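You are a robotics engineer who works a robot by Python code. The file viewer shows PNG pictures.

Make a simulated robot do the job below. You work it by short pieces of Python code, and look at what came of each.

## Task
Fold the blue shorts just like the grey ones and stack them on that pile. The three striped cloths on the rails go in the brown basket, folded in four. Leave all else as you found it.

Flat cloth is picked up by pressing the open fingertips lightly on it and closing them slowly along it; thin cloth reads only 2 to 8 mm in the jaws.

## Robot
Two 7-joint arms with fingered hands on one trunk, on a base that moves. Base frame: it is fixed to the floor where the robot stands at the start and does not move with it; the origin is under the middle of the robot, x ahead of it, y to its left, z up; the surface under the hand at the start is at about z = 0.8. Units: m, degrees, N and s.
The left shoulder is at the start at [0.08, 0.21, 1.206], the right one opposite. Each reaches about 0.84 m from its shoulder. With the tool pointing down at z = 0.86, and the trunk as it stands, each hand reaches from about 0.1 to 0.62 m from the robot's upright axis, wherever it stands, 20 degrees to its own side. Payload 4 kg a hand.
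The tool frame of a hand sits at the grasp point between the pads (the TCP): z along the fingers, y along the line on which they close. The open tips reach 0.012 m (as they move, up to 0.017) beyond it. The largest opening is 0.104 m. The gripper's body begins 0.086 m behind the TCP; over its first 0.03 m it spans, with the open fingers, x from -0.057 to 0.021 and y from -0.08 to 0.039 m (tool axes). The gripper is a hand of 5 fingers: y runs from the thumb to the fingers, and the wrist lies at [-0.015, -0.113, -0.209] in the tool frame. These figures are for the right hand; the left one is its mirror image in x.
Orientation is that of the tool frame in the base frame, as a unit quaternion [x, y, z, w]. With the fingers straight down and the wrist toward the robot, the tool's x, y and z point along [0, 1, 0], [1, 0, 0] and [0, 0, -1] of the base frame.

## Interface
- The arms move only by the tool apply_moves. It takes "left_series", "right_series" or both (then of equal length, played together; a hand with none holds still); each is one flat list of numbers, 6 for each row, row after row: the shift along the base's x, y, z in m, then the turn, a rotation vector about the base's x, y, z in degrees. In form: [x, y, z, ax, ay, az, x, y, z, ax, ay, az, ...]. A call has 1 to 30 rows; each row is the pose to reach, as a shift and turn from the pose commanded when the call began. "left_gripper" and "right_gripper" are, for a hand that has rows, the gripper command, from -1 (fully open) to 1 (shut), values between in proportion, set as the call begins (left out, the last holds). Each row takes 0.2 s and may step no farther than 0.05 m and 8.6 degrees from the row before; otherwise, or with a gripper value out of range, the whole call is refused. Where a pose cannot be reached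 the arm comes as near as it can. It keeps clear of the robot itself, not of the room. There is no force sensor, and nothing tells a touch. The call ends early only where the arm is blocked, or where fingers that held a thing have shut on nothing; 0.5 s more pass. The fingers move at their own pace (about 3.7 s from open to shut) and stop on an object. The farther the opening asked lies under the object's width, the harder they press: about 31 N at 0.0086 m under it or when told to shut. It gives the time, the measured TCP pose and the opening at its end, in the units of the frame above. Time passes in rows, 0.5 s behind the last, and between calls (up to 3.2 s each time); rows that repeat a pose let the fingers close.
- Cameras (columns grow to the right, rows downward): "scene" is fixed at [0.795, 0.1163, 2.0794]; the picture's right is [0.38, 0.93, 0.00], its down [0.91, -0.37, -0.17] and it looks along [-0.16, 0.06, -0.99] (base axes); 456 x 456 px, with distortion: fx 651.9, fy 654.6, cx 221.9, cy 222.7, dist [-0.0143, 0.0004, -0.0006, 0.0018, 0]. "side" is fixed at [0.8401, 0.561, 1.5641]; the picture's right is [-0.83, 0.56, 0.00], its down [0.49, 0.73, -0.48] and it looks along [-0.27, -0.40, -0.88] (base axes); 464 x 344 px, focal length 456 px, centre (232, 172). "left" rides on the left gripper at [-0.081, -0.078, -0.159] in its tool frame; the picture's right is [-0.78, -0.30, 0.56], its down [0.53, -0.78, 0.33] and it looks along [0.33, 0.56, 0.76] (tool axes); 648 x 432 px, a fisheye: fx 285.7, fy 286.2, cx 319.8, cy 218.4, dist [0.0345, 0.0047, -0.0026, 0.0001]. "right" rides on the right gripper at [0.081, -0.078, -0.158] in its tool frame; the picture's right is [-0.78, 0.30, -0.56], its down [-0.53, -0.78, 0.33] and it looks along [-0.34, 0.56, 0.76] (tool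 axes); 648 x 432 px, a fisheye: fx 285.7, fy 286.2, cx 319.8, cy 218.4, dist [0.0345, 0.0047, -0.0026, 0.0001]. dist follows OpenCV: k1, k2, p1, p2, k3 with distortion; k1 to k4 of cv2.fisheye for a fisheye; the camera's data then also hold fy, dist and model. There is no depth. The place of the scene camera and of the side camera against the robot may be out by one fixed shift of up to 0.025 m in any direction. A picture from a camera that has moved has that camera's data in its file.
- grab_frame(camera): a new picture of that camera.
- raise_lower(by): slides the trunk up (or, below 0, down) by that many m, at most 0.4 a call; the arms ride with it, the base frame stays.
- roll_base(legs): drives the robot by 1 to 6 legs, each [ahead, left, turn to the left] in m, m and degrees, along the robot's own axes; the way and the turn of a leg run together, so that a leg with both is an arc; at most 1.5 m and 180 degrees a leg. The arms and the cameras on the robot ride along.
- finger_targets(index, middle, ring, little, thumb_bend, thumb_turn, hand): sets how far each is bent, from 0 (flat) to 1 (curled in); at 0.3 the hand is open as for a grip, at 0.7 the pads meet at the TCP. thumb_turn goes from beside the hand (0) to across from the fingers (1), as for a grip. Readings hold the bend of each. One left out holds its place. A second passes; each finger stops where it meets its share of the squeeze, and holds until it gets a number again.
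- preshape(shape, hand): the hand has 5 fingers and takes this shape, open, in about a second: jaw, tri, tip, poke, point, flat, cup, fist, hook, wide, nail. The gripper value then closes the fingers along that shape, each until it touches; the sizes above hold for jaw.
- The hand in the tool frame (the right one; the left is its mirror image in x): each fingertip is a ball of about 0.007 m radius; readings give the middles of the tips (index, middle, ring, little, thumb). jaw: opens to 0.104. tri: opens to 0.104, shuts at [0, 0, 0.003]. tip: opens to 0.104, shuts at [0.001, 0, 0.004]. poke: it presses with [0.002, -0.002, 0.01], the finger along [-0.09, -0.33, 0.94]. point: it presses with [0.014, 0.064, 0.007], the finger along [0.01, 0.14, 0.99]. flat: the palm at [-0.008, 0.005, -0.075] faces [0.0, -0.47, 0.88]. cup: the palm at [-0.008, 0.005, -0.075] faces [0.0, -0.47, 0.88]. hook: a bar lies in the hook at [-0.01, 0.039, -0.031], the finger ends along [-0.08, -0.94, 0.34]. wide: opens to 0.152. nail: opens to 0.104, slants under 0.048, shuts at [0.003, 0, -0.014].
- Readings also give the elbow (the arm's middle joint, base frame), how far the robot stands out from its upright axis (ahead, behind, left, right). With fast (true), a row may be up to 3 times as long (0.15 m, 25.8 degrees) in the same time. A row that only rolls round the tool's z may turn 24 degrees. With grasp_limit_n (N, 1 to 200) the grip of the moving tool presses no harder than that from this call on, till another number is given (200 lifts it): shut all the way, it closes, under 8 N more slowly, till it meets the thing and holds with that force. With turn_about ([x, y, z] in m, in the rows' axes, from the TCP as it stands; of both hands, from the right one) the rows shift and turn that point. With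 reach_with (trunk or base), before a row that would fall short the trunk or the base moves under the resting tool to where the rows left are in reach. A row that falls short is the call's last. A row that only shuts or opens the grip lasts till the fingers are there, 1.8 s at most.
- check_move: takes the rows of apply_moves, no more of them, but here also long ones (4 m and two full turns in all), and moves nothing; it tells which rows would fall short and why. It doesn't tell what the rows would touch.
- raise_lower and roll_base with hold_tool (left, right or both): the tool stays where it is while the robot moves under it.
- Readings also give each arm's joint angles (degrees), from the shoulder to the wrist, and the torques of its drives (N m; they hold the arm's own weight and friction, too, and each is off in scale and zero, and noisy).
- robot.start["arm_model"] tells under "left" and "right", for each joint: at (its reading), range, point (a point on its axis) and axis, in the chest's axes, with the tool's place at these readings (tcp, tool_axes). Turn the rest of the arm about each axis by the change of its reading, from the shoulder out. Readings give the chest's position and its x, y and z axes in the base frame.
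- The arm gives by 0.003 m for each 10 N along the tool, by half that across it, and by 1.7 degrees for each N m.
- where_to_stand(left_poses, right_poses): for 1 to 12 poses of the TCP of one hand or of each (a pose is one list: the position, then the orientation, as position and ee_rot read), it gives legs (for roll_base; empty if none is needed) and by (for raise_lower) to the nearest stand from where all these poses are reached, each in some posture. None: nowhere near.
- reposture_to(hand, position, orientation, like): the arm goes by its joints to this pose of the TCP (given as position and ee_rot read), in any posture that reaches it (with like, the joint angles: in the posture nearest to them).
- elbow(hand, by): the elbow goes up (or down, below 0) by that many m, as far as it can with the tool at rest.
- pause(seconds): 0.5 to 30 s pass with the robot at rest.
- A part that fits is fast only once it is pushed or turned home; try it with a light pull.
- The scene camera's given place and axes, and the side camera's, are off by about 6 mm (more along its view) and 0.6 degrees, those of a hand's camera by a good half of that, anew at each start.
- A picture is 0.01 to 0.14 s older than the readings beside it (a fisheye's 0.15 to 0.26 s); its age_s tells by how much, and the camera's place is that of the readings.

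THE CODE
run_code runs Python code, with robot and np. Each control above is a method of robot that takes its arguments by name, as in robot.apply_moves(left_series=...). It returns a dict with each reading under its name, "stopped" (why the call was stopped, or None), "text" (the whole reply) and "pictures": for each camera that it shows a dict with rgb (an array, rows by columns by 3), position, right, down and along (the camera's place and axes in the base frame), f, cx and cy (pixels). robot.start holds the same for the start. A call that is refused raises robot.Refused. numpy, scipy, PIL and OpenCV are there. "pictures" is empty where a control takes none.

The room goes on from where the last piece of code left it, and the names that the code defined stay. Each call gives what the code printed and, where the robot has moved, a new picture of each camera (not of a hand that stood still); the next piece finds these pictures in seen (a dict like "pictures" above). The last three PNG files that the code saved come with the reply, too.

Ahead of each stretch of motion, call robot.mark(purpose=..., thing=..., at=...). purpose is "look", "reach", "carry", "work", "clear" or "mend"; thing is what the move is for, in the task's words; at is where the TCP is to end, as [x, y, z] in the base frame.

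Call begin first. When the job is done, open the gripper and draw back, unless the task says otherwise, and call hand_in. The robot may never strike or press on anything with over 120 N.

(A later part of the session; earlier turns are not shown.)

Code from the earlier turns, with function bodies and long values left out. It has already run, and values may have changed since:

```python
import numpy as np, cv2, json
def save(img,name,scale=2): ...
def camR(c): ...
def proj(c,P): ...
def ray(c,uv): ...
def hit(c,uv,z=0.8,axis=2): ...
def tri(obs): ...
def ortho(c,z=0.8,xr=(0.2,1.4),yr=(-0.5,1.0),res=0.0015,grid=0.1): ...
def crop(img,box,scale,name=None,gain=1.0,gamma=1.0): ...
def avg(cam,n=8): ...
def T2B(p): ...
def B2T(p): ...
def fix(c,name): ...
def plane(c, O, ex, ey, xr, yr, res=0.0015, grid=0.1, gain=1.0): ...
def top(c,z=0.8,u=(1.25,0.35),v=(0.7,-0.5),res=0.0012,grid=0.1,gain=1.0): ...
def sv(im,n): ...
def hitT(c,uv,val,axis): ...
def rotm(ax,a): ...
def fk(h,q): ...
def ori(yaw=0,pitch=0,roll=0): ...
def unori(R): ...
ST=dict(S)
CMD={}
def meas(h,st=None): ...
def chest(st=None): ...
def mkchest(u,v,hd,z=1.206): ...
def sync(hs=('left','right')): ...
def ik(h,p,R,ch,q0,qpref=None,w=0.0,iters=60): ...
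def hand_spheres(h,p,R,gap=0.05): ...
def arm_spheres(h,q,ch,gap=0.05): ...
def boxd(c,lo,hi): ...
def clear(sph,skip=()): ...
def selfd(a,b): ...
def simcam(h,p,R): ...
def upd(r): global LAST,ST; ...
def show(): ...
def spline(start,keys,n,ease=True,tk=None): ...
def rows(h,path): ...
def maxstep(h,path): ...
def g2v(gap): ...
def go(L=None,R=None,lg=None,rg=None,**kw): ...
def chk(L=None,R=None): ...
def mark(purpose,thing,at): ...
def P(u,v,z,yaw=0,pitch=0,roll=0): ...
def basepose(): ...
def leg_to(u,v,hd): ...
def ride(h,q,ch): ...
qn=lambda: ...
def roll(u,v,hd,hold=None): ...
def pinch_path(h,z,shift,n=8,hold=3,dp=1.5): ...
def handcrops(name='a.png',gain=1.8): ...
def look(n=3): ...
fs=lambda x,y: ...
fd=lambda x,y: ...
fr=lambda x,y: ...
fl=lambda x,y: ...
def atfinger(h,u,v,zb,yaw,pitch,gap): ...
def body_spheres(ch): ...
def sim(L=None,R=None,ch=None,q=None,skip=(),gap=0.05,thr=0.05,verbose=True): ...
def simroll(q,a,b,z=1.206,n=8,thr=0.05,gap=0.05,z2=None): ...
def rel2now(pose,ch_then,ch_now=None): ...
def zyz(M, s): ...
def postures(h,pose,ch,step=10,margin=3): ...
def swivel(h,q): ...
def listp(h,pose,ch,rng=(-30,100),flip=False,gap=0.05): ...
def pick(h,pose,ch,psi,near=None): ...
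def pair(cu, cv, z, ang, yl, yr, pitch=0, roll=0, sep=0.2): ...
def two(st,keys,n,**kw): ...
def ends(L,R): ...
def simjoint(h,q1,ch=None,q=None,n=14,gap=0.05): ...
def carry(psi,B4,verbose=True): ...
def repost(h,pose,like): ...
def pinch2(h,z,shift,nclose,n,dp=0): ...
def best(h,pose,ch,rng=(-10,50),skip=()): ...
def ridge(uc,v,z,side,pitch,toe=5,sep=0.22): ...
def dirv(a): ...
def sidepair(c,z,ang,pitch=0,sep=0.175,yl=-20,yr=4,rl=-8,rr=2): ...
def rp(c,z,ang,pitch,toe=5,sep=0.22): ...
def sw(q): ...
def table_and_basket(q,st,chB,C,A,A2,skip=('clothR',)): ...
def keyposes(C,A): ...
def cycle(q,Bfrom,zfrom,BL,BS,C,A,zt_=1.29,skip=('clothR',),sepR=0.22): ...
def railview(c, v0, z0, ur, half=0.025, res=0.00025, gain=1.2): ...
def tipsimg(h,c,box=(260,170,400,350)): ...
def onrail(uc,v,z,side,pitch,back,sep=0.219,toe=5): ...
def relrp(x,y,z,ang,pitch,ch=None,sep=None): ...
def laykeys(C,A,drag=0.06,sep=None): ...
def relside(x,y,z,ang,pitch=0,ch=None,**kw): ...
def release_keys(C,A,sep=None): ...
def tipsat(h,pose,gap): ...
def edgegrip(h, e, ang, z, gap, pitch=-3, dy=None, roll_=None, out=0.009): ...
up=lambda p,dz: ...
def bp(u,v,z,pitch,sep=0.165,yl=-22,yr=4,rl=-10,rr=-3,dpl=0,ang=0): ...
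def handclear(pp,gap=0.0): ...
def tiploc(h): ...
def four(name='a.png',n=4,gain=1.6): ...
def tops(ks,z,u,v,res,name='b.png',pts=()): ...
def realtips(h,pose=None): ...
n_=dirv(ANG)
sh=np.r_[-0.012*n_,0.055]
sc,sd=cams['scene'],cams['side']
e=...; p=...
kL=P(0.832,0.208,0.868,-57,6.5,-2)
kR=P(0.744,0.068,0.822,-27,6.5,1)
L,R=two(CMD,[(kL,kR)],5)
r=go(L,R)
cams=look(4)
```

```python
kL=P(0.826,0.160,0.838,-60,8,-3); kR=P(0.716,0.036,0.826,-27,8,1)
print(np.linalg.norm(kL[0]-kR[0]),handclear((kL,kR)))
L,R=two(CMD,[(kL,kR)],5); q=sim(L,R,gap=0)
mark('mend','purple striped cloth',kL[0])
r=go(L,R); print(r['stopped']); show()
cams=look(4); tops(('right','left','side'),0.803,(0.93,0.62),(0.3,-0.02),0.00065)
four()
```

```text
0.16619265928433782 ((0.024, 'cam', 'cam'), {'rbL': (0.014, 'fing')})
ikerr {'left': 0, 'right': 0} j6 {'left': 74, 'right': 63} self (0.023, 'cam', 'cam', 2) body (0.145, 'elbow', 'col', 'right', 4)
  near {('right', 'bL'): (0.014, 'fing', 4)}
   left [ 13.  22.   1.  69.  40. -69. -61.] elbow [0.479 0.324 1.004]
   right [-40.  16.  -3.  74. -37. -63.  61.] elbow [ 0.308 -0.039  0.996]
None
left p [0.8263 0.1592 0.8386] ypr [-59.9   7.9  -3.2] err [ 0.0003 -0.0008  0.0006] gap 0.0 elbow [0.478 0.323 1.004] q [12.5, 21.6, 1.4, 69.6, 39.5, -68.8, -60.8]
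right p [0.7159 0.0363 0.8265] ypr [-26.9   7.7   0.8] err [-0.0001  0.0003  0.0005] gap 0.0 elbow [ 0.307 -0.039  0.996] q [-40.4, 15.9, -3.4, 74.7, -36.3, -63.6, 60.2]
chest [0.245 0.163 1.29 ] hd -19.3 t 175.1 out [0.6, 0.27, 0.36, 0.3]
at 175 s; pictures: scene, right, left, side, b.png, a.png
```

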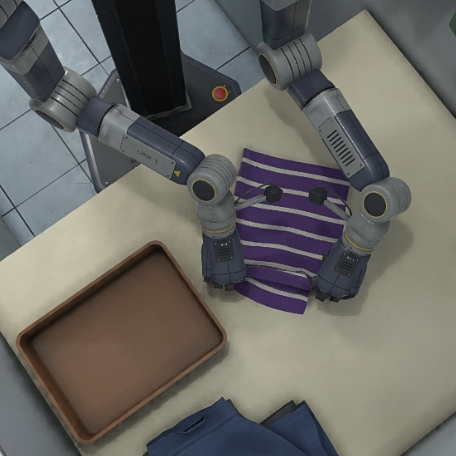

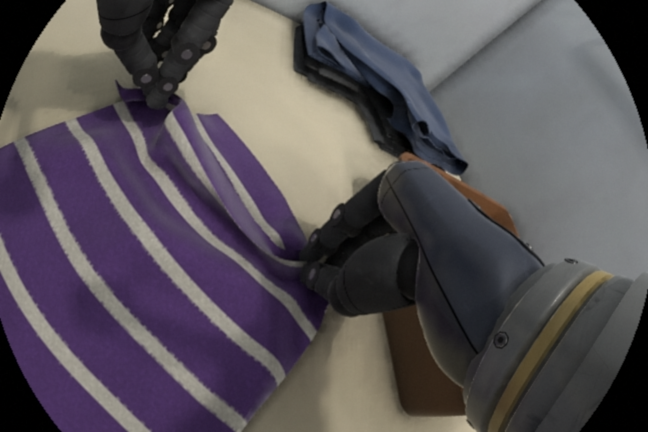

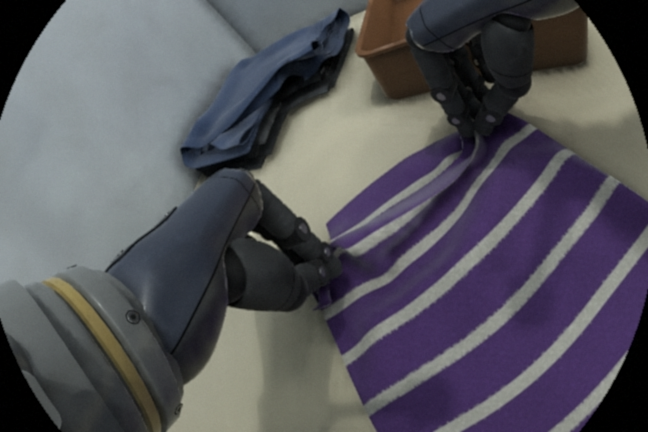

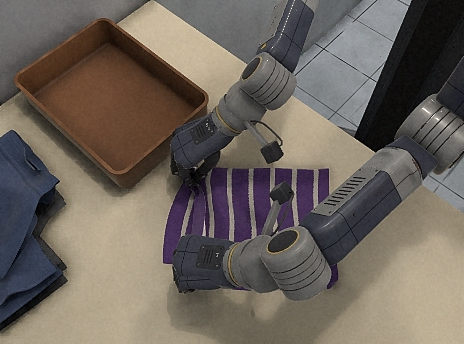

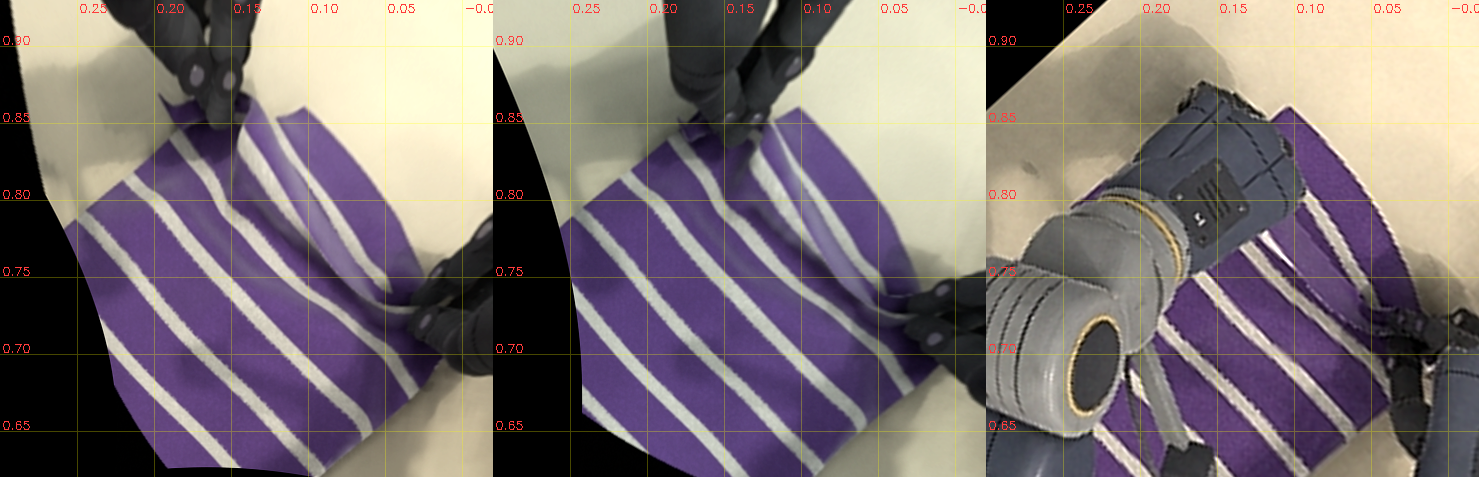

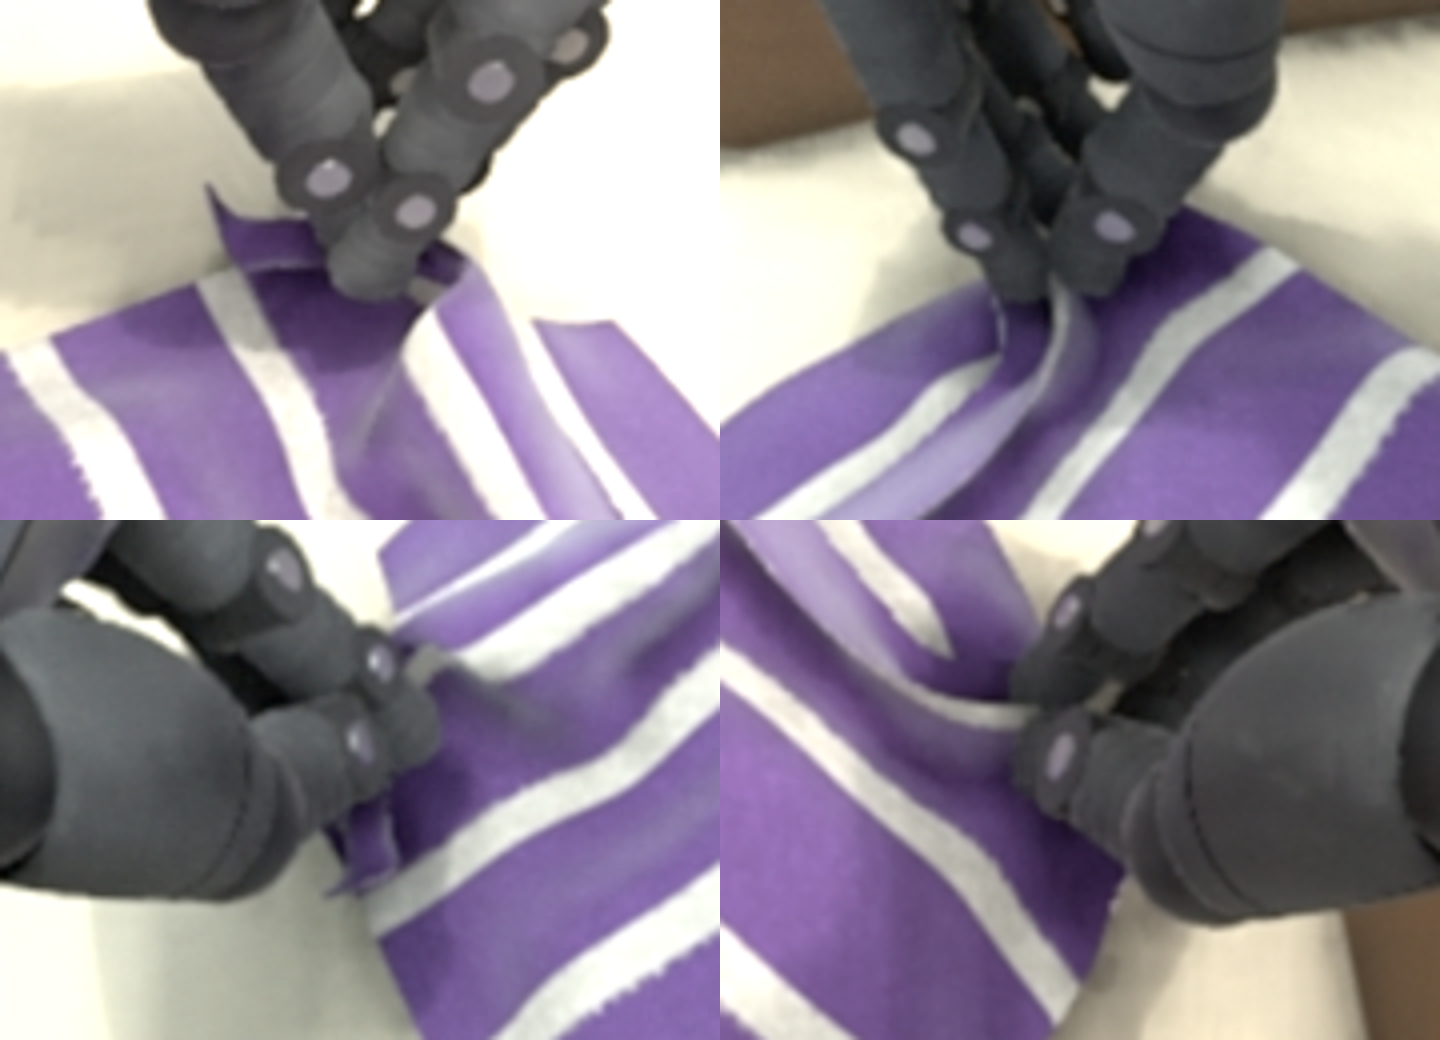

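```python
kL=P(0.843,0.139,0.816,-60,4,-2); kR=P(0.716,0.037,0.824,-17,13,1)
print(handclear((kL,kR)))
L,R=two(CMD,[(kL,kR)],4)
r=go(L,R); print(r['stopped'])
ANG=-49.5; n_=dirv(ANG); t2=dirv(ANG+90)
c=np.array([0.861,0.105]); PL=edgegrip('left',c-0.026*t2,ANG,0.8095,0.04,0,-8,-2,out=0.009); print(PL[0],handclear((PL,kR),0.04))
L=spline(CMD['left'],[P(0.848,0.130,0.820,-60,4,-2),P(0.848,0.125,0.832,-59,3,-2),up(PL,0.02)],8,tk=[2,3,5])
r=go(L,None,0.04); print(r['stopped']); show()
cams=look(4); tops(('right','left','side'),0.803,(0.93,0.68),(0.25,-0.02),0.00055,pts=realtips('left'))
four()
```

```text
((0.053, 'cam', 'cam'), {'rbL': (0.018, 'fing')})
None
[0.82738028 0.09848903 0.8095    ] ((0.038, 'cam', 'cam'), {'rbL': (0.015, 'fing')})
None
left p [0.8275 0.0982 0.8291] ypr [-57.4   0.2  -2.1] err [ 0.0001 -0.0002 -0.0004] gap 0.0405 elbow [0.499 0.304 1.013] q [3.4, 26.6, -3.2, 64.5, 27.9, -63.8, -43.9]
right p [0.7163 0.0366 0.8246] ypr [-17.2  12.8   1.2] err [ 0.0003 -0.0004  0.0006] gap 0.0 elbow [ 0.282 -0.052  0.992] q [-38.0, 10.5, -4.1, 78.1, -36.5, -52.2, 53.7]
chest [0.245 0.163 1.29 ] hd -19.3 t 179.0 out [0.64, 0.27, 0.28, 0.3]
at 179 s; pictures: scene, right, left, side, b.png, a.png
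```

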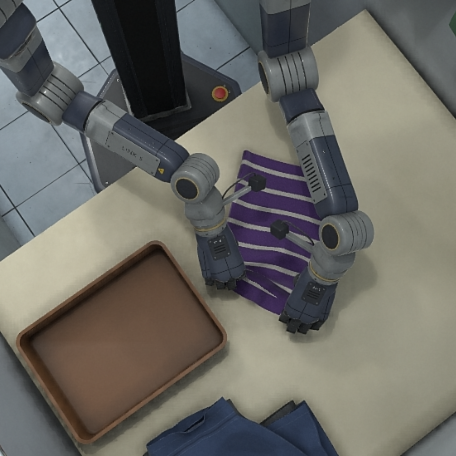

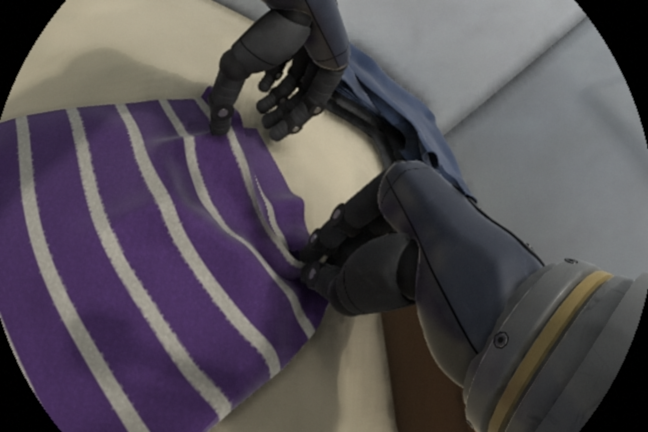

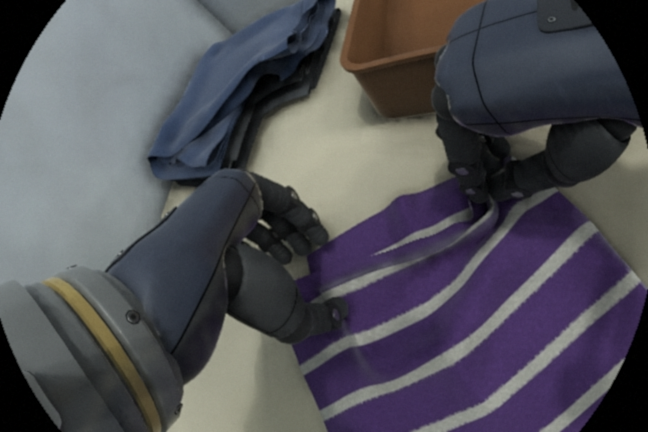

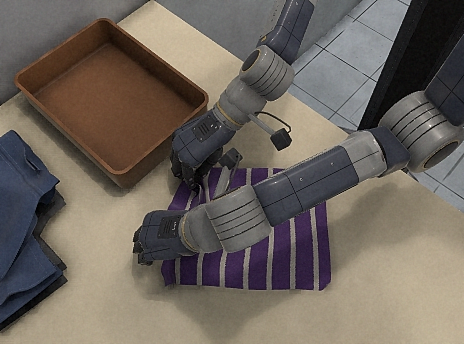

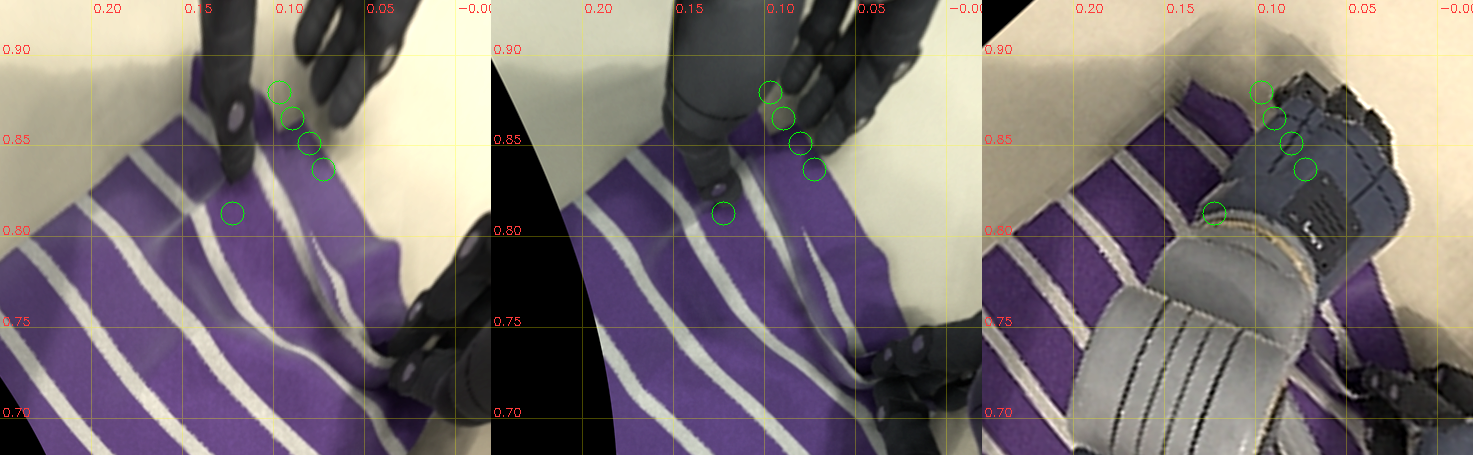

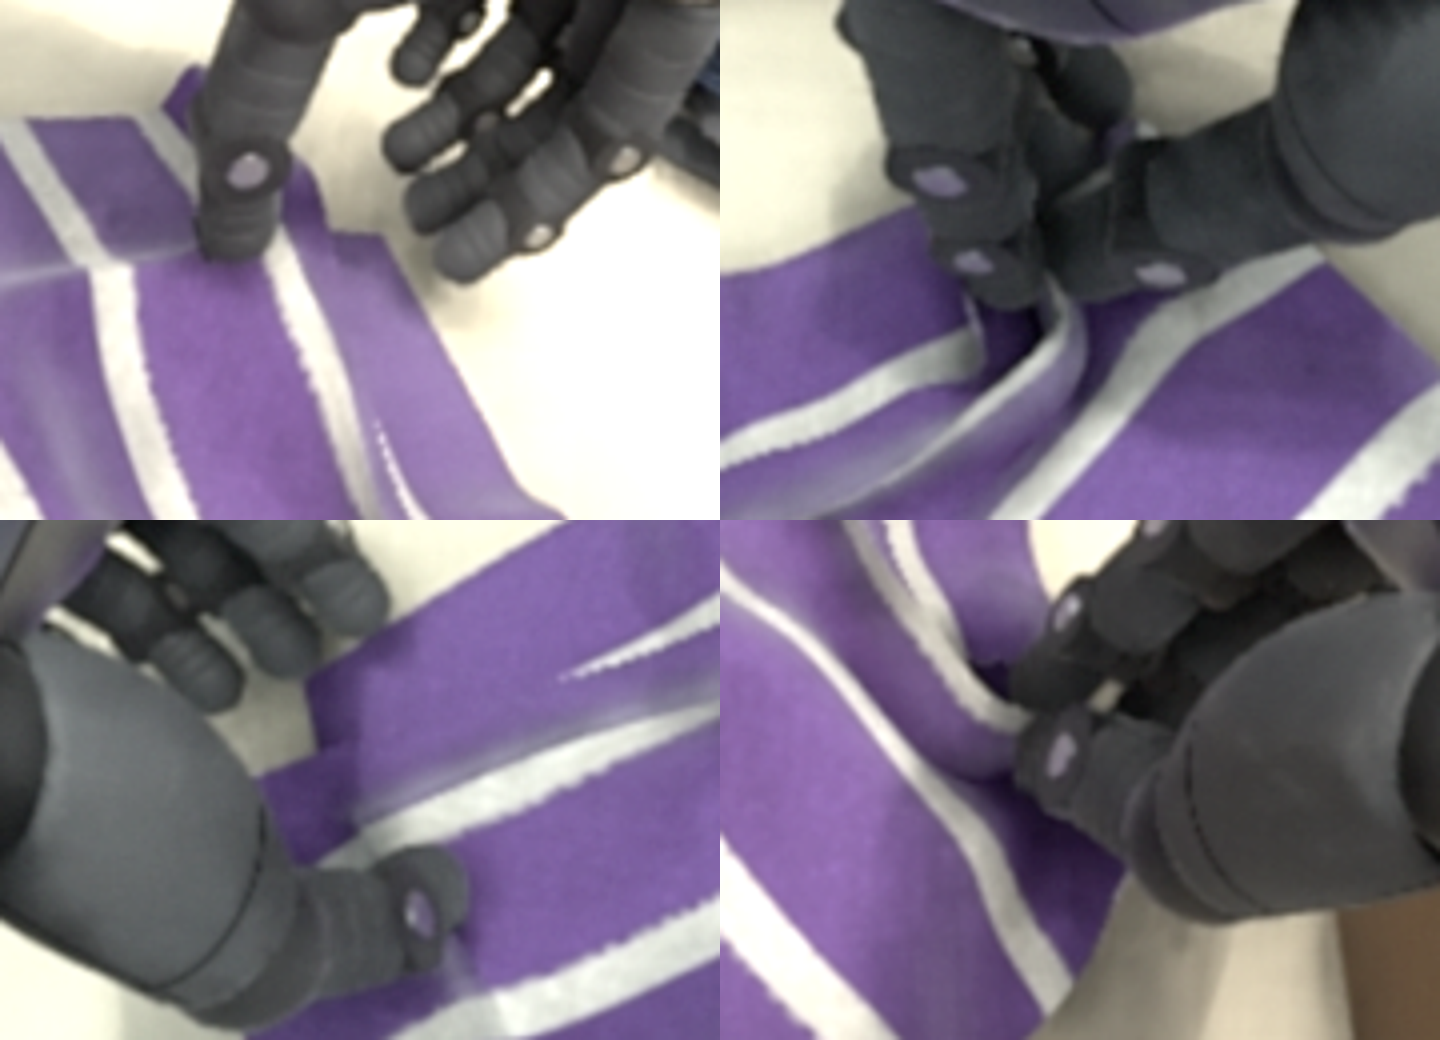

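```python
ANG=-55; n_=dirv(ANG); t2=dirv(ANG+90)
pl=CMD['left'][0][:2]+0.011*n_-0.009*t2
PL=P(pl[0],pl[1],0.8095,-60,0,-1.5); print(handclear((PL,CMD['right']),0.04))
Pend=P(*(pl-0.018*dirv(-60)),0.81,-60,5,-1.5); print(handclear((Pend,CMD['right']),0.0))
L=spline(CMD['left'],[up(PL,0.009),PL],4)
r=go(L,None); print(r['stopped']); show(); print(realtips('left').round(4))
L=pinch2('left',0.8103,0.017,7,9,dp=5)
r=go(L,None,0); print(r['stopped']); show()
four()
for h in('left','right'): print(h,ST[h+'_bend'],ST[h+'_fingertips'])
```

```text
((0.04, 'cam', 'cam'), {'rbL': (0.015, 'fing')})
((0.019, 'cam', 'cam'), {'rbL': (0.018, 'fing')})
None
left p [0.8262 0.0841 0.8128] ypr [-60.1   0.1  -1.2] err [-0.0001 -0.0002  0.0033] gap 0.041 elbow [0.504 0.3   1.016] q [2.0, 27.9, -4.0, 59.6, 28.8, -60.5, -46.7]
right p [0.7153 0.0368 0.825 ] ypr [-17.2  12.8   1.2] err [-0.0007 -0.0002  0.001 ] gap 0.0 elbow [ 0.282 -0.052  0.992] q [-38.0, 10.5, -4.1, 78.0, -36.5, -52.1, 53.8]
chest [0.243 0.163 1.29 ] hd -19.3 t 180.0 out [0.65, 0.27, 0.28, 0.3]
[[0.8345 0.0575 0.8095]
 [0.8489 0.0648 0.8081]
 [0.863  0.0733 0.8123]
 [0.8774 0.0795 0.8243]
 [0.8122 0.1086 0.8097]]
None
left p [0.8192 0.0974 0.8157] ypr [-60.1   5.3  -1.3] err [ 0.0014 -0.0016  0.0054] gap 0.0 elbow [0.482 0.311 1.006] q [4.4, 22.8, -2.4, 64.9, 34.2, -59.3, -52.6]
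right p [0.716  0.0365 0.8249] ypr [-17.2  12.8   1.2] err [-0.     -0.0005  0.0009] gap 0.0 elbow [ 0.282 -0.052  0.992] q [-38.0, 10.6, -4.1, 77.9, -36.4, -52.1, 53.7]
chest [0.243 0.163 1.29 ] hd -19.4 t 182.3 out [0.62, 0.27, 0.29, 0.3]
left [0.69, 0.71, 0.71, 0.71, 0.69, 1.0] [[-0.0077, 0.0043, 0.0043], [0.0114, 0.0028, 0.0041], [0.0268, 0.0003, 0.0011], [0.0424, 0.002, -0.0121], [0.0002, -0.0102, 0.0033]]
right [0.68, 0.71, 0.72, 0.72, 0.71, 1.0] [[0.0052, 0.0051, 0.0047], [-0.0106, 0.0013, 0.0038], [-0.0274, 0.0001, 0.0004], [-0.0429, 0.0015, -0.0116], [0.0008, -0.0052, 0.0022]]
at 183 s; pictures: scene, left, side, a.png
```

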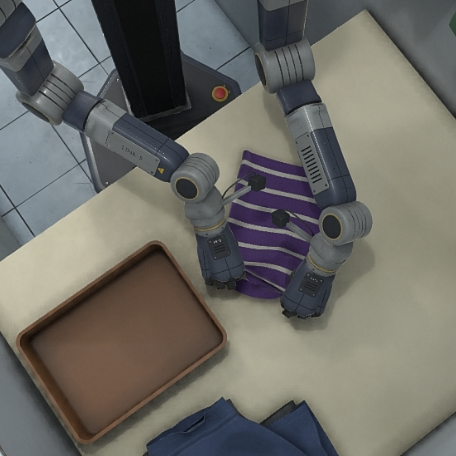

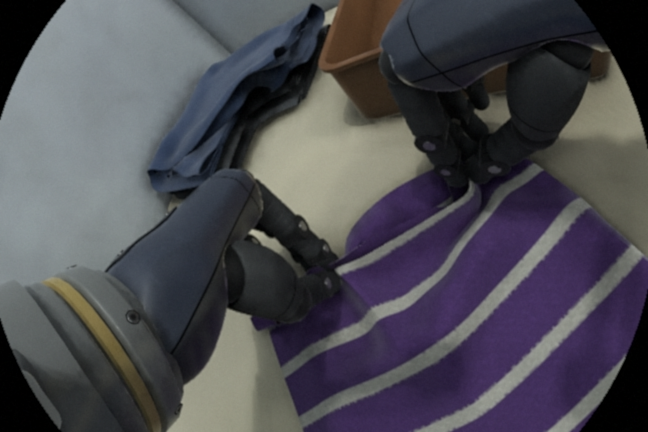

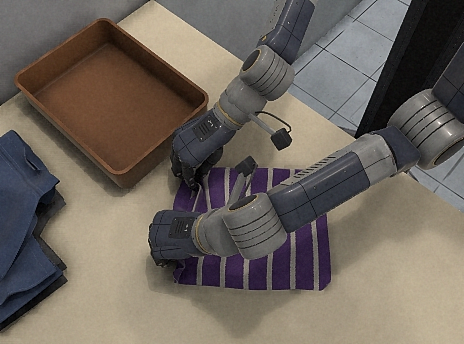

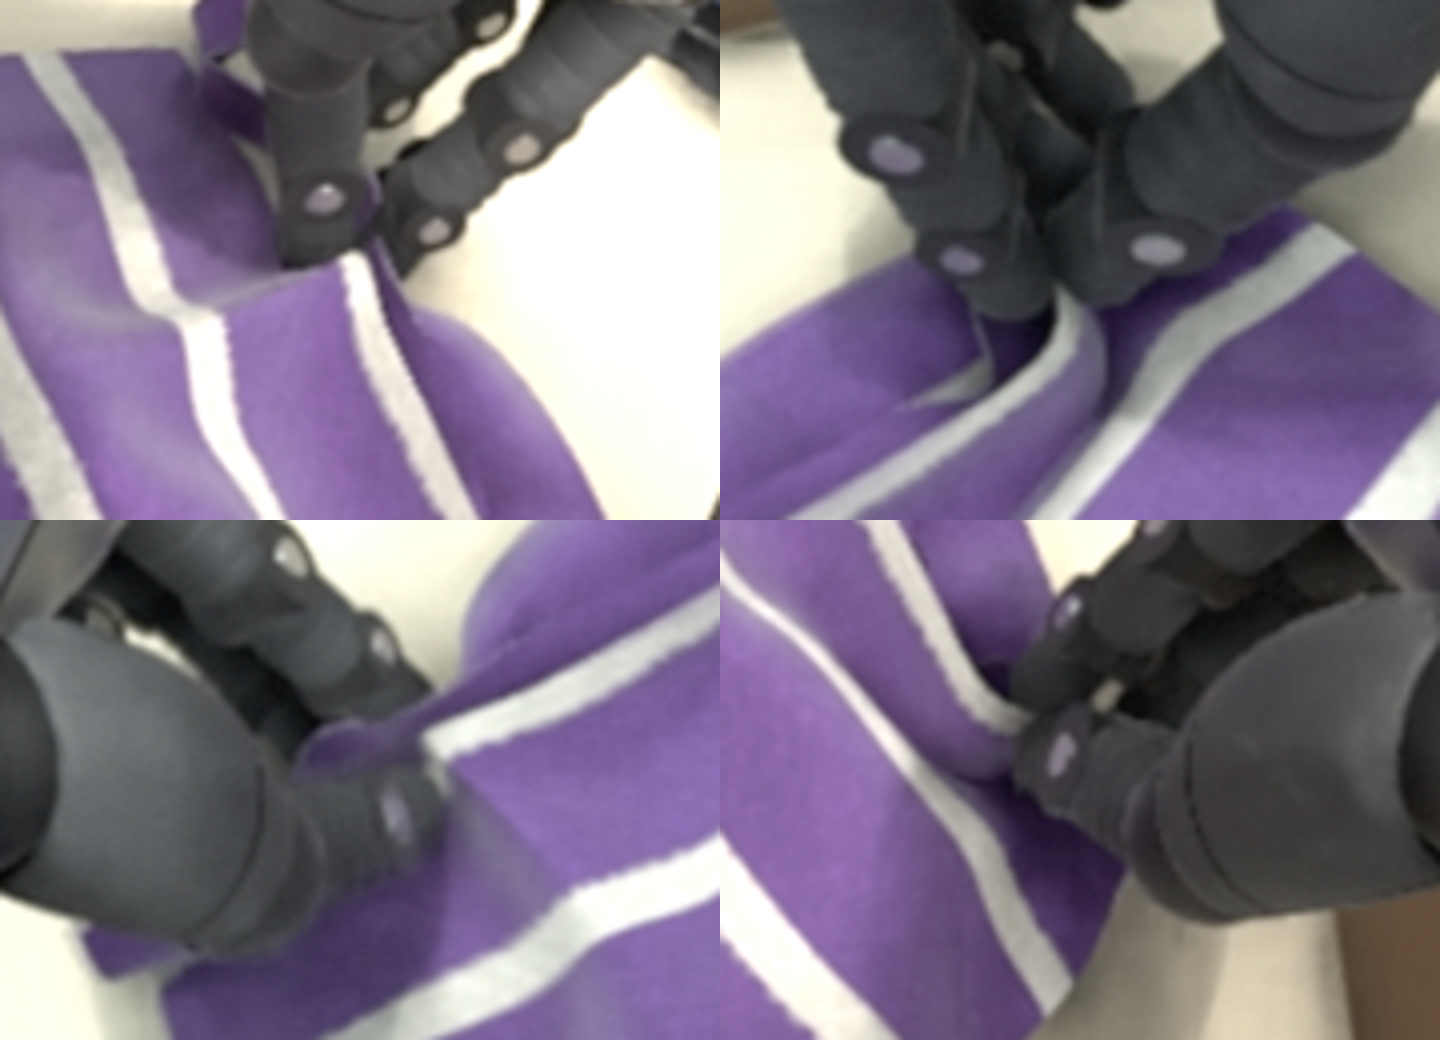

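```python
SEP=0.122
print(np.linalg.norm(meas('left')[0]-meas('right')[0]))
mid=(CMD['left'][0]+CMD['right'][0])/2; dd=CMD['left'][0]-CMD['right'][0]; a0=np.degrees(np.arctan2(dd[1],dd[0]))-90; print(mid,a0)
def bq(u,v,z,ang,pl,pr,yl,yr,rl,rr,sep=None):
    d=dirv(ang+90)*(sep or SEP)/2
    return P(u+d[0],v+d[1],z,ang+yl,pl,rl),P(u-d[0],v-d[1],z,ang+yr,pr,rr)
m1=mid[:2]-0.02*dirv(a0); m2=mid[:2]-0.07*dirv(a0)
K1=[bq(m1[0],m1[1],0.87,a0,7,14,-3,38,-3,1),bq(m2[0],m2[1],0.99,a0+4,14,22,-5,30,-8,-2),bq(0.76,0.07,1.12,-35,26,32,-12,20,-16,-6),bq(0.78,-0.08,1.155,-12,32,44,-20,8,-26,-12),bq(0.782,-0.2,1.14,0,32,46,-24,4,-28,-14)]
for k in K1: print(handclear(k))
L,R=two(CMD,K1,24); print(maxstep('left',L),maxstep('right',R)); q=sim(L,R,gap=0); print(sw(q))
K2=[bq(0.785,-0.208,1.065,0,26,38,-24,4,-24,-10),bq(0.64,-0.21,0.925,0,6,20,-24,4,-18,-3)]
K3=[bq(0.70,-0.21,0.875,0,10,22,-24,4,-17,-3),bq(0.748,-0.21,0.828,0,12,24,-22,4,-16,-3)]
for k in K2+K3: print(handclear(k))
L2,R2=two(ends(L,R),K2,12); q2=sim(L2,R2,q=q,gap=0); print(sw(q2))
L3,R3=two(ends(L2,R2),K3,8); q3=sim(L3,R3,q=q2,gap=0); print(sw(q3))
```

```text
0.12021468296343843
[0.76690863 0.0680193  0.81715   ] -58.6454949207364
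((0.021, 'cam', 'cam'), {})
((0.025, 'cam', 'cam'), {})
((0.035, 'cam', 'cam'), {})
((0.054, 'cam', 'cam'), {})
((0.058, 'cam', 'cam'), {})
(np.float64(0.0446), np.float64(5.0)) (np.float64(0.0463), np.float64(3.6))
ikerr {'left': 0, 'right': 0} j6 {'left': 92, 'right': 87} self (0.02, 'cam', 'cam', 0) body (0.111, 'wrist', 'chest', 'right', 10)
  near {('right', 'bL'): (0.022, 'fing', 0)}
   left [-26.  37.  -3.  88.  -1. -52.  27.] elbow [0.502 0.217 1.04 ]
   right [  8.  27.   3.  98.  33. -47. -38.] elbow [ 0.353 -0.116  1.014]
{'left': 2, 'right': -2}
((0.047, 'cam', 'cam'), {})
((0.027, 'cam', 'cam'), {})
((0.024, 'cam', 'cam'), {})
((0.02, 'cam', 'cam'), {'lbF': (0.005, 'fing'), 'lbL': (0.015, 'palm'), 'rbN': (0.022, 'flange')})
ikerr {'left': 0, 'right': 0} j6 {'left': 62, 'right': 65} self (0.027, 'cam', 'cam', 11) body (0.15, 'elbow', 'col', 'right', 11)
  near {('right', 'wallR'): (0.047, 'wrist', 11)}
   left [-42.  25.  -5.  80. -16. -62.  50.] elbow [0.44 0.24 1.01]
   right [ 21.   9.   6.  95.  42. -66. -56.] elbow [ 0.268 -0.077  0.991]
{'left': 3, 'right': -1}
ikerr {'left': 0, 'right': 0} j6 {'left': 60, 'right': 64} self (0.02, 'cam', 'cam', 6) body (0.153, 'elbow', 'col', 'right', 0)
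  near {('right', 'wallR'): (0.046, 'wrist', 1), ('right', 'bN'): (0.022, 'flange', 7), ('right', 'bR'): (0.034, 'tip', 4), ('left', 'bF'): (0.005, 'fing', 7), ('left', 'bL'): (0.015, 'palm', 7), ('right', 'bF'): (0.031, 'fing', 7)}
   left [-35.  31.  -3.  50. -24. -34.  53.] elbow [0.468 0.224 1.023]
   right [ 14.  21.   3.  60.  55. -41. -72.] elbow [ 0.32  -0.109  1.002]
{'left': 2, 'right': -2}
at 183 s; pictures: none, as the robot has not moved
```

```python
mark('carry','purple striped cloth',K1[1][0][0])
r=go(L[:9],R[:9]); print(r['stopped']); show()
cams=look(3)
sv(np.hstack([np.array(crop(cams['side']['rgb'],(140,120,360,340),3.5,None,1.3,0.8)),np.array(crop(cams['scene']['rgb'],(180,120,400,340),3.5,None,1.3,0.8))]),'b.png')
```

```text
None
left p [0.7807 0.1622 0.9789] ypr [-59.6  13.2  -7.4] err [ 0.0001 -0.0003 -0.0009] gap 0.0 elbow [0.474 0.325 1.003] q [14.0, 20.9, 3.5, 95.6, 43.5, -89.7, -45.5]
right p [0.6815 0.092  1.0034] ypr [-24.   22.6  -2.3] err [0.0001 0.0004 0.0007] gap 0.0 elbow [ 0.323 -0.022  1.002] q [-50.2, 20.2, -12.2, 96.9, -49.9, -88.2, 55.1]
chest [0.245 0.163 1.29 ] hd -19.4 t 185.2 out [0.56, 0.27, 0.37, 0.3]
at 186 s; pictures: scene, right, left, side, b.png
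```

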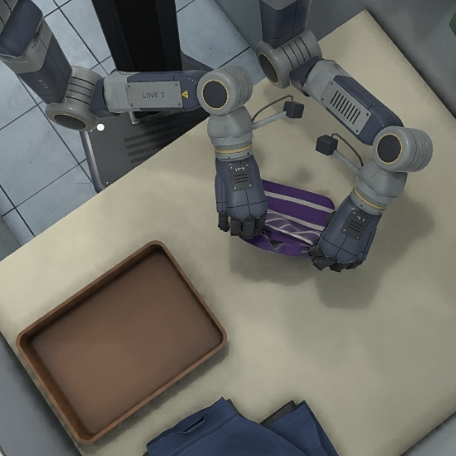

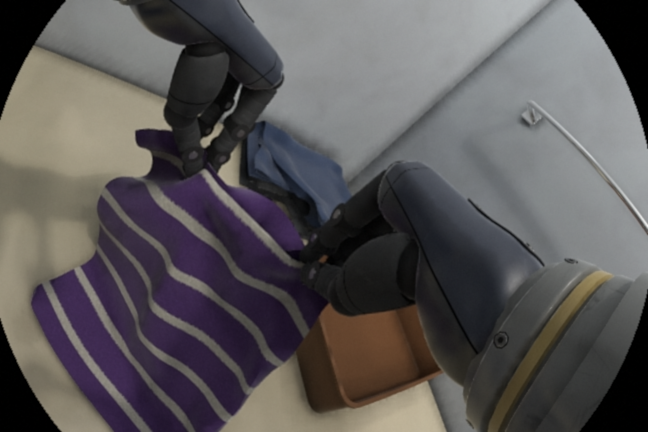

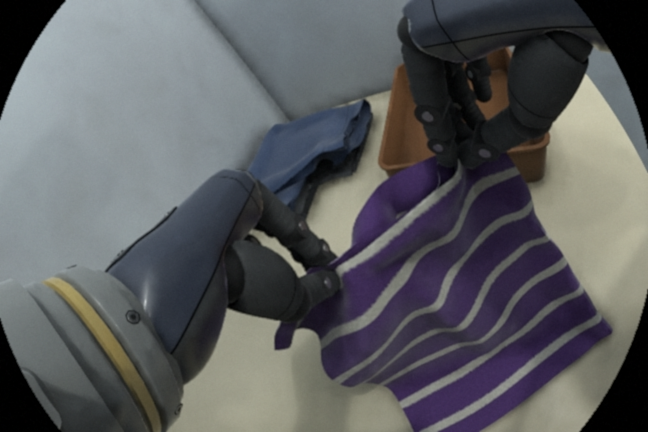

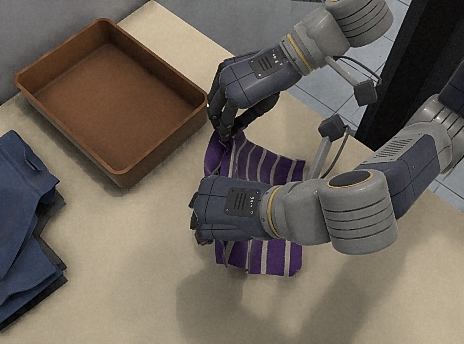

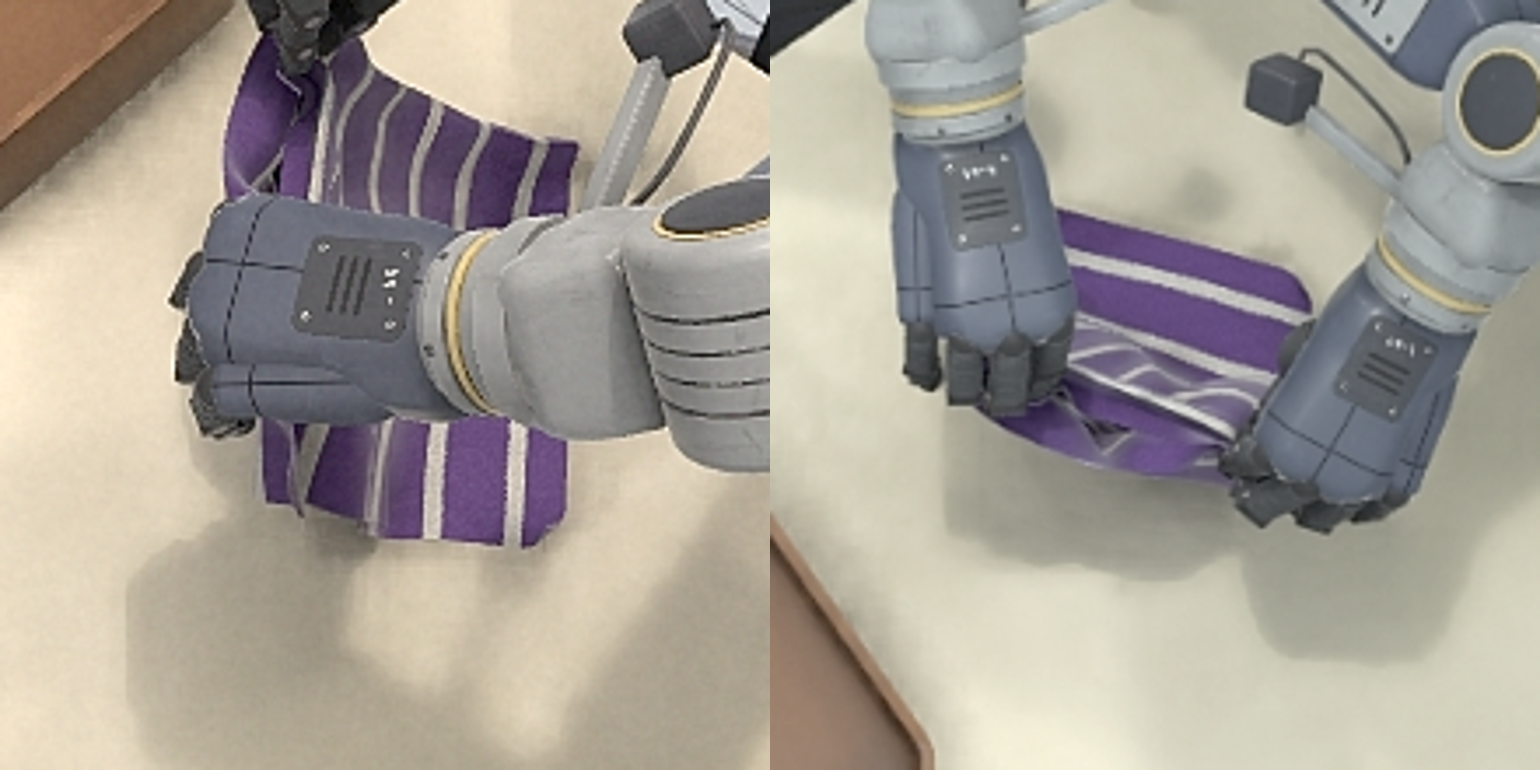

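```python
L,R=two(CMD,K1[2:],16,tk=[1.45,3.0,4.2]); print(maxstep('left',L),maxstep('right',R)); q=sim(L,R,gap=0)
print([round(np.linalg.norm(a[0]-b[0]),3) for a,b in zip(L,R)])
mark('carry','purple striped cloth',K1[-1][0][0])
r=go(L,R); print(r['stopped']); show()
cams=look(3)
sv(np.hstack([np.array(crop(cams['side']['rgb'],(0,0,220,220),3.5,None,1.3,0.8)),np.array(crop(cams['scene']['rgb'],(0,220,220,440),3.5,None,1.3,0.8))]),'b.png')
```

```text
(np.float64(0.0437), np.float64(4.3)) (np.float64(0.0496), np.float64(4.0))
ikerr {'left': 0, 'right': 0} j6 {'left': 93, 'right': 87} self (0.023, 'cam', 'cam', 0) body (0.111, 'wrist', 'chest', 'right', 4)
  near {}
   left [-26.  37.  -3.  89.  -1. -52.  27.] elbow [0.503 0.217 1.039]
   right [  9.  27.   3.  98.  33. -47. -38.] elbow [ 0.353 -0.117  1.014]
[np.float64(0.124), np.float64(0.123), np.float64(0.123), np.float64(0.122), np.float64(0.122), np.float64(0.122), np.float64(0.122), np.float64(0.122), np.float64(0.121), np.float64(0.122), np.float64(0.123), np.float64(0.123), np.float64(0.123), np.float64(0.122), np.float64(0.122), np.float64(0.122)]
None
left p [ 0.7813 -0.1423  1.139 ] ypr [-24.2  32.1 -27.7] err [-0.0007 -0.0033 -0.001 ] gap 0.0 elbow [0.502 0.217 1.038] q [-26.5, 37.1, -3.5, 89.0, -1.4, -52.1, 27.6]
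right p [ 0.7811 -0.2631  1.141 ] ypr [  3.7  46.  -13.7] err [-0.0009 -0.0021  0.001 ] gap 0.0 elbow [ 0.354 -0.114  1.014] q [7.9, 27.1, 4.5, 98.7, 32.5, -48.0, -37.5]
chest [0.245 0.161 1.29 ] hd -19.4 t 189.6 out [0.67, 0.27, 0.3, 0.33]
at 190 s; pictures: scene, right, left, side, b.png
```

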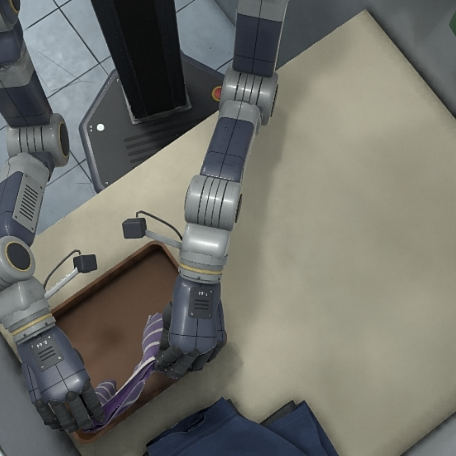

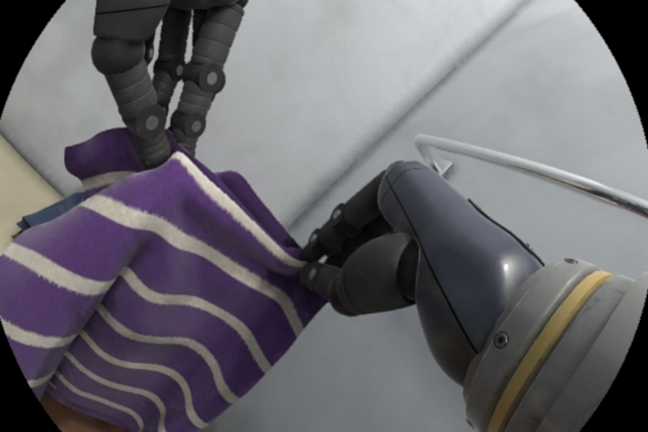

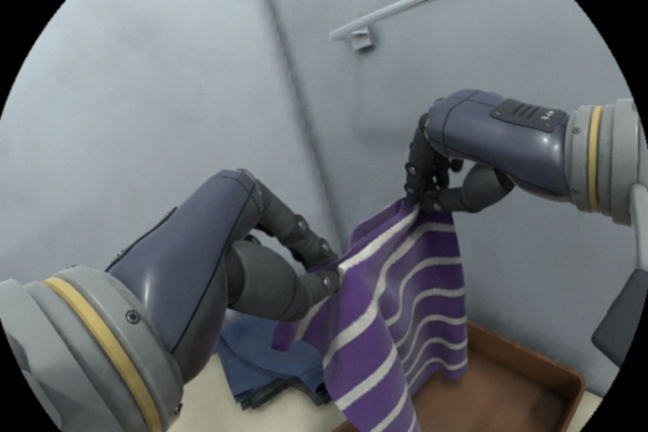

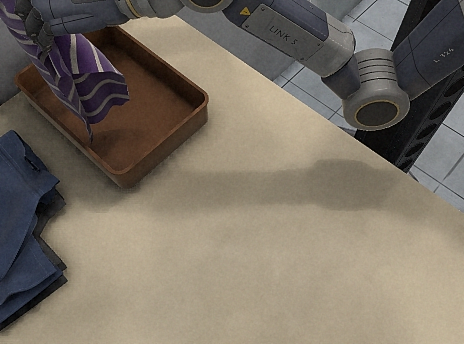

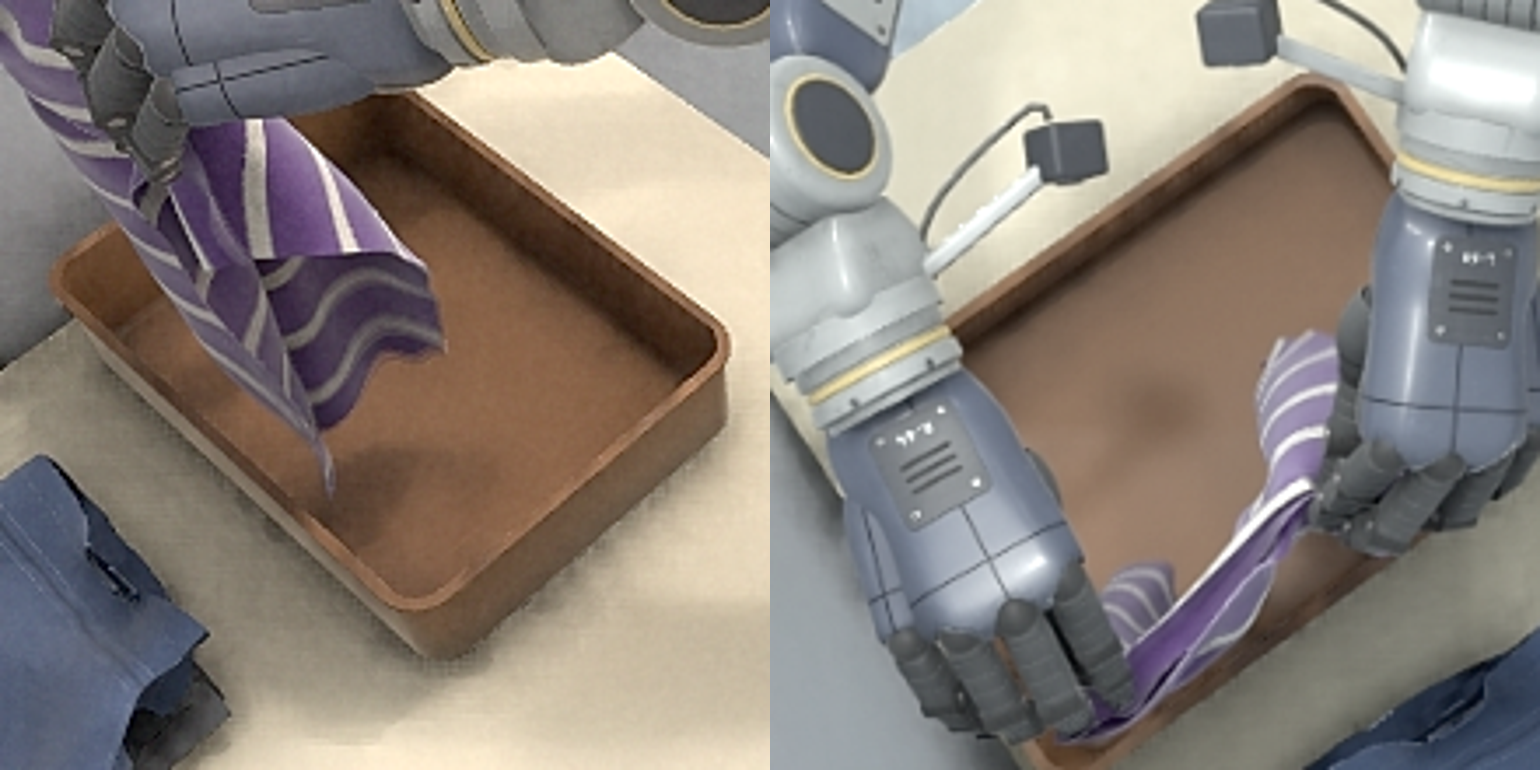

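```python
cams=look(6)
sv(np.array(crop(cams['side']['rgb'],(0,0,170,170),6,None,1.5,0.7)),'a.png')
sv(np.hstack([np.array(crop(cams['left']['rgb'],(250,180,500,432),3,None,1.4,0.8)),np.array(crop(cams['right']['rgb'],(0,110,350,432),756/322,None,1.4,0.8))[:756]]),'b.png')
sc,sd=cams['scene'],cams['side']
for uv in [(127,100.5),(95,142),(91,122),(122,76),(108,101)]:
    print(uv,[hitT(sd,uv,z,2).round(3) for z in (0.87,0.9,0.95,1.0)])
print(hitT(sc,(154,315),0.9,2),hitT(sc,(154,315),1.0,2),hitT(sc,(110,382),0.89,2))
```

```text
(127, 100.5) [array([ 0.698, -0.155,  0.87 ]), array([ 0.709, -0.133,  0.9  ]), array([ 0.727, -0.096,  0.95 ]), array([ 0.746, -0.06 ,  1.   ])]
(95, 142) [array([ 0.798, -0.127,  0.87 ]), array([ 0.805, -0.106,  0.9  ]), array([ 0.816, -0.072,  0.95 ]), array([ 0.827, -0.038,  1.   ])]
(91, 122) [array([ 0.775, -0.166,  0.87 ]), array([ 0.783, -0.144,  0.9  ]), array([ 0.796, -0.107,  0.95 ]), array([ 0.809, -0.07 ,  1.   ])]
(122, 76) [array([ 0.665, -0.207,  0.87 ]), array([ 0.677, -0.183,  0.9  ]), array([ 0.698, -0.143,  0.95 ]), array([ 0.719, -0.103,  1.   ])]
(108, 101) [array([ 0.723, -0.18 ,  0.87 ]), array([ 0.733, -0.157,  0.9  ]), array([ 0.749, -0.119,  0.95 ]), array([ 0.766, -0.081,  1.   ])]
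[ 0.70106238 -0.12694434  0.9       ] [ 0.70956802 -0.12035909  1.        ] [ 0.75036037 -0.25894595  0.89      ]
at 191 s; pictures: a.png, b.png
```

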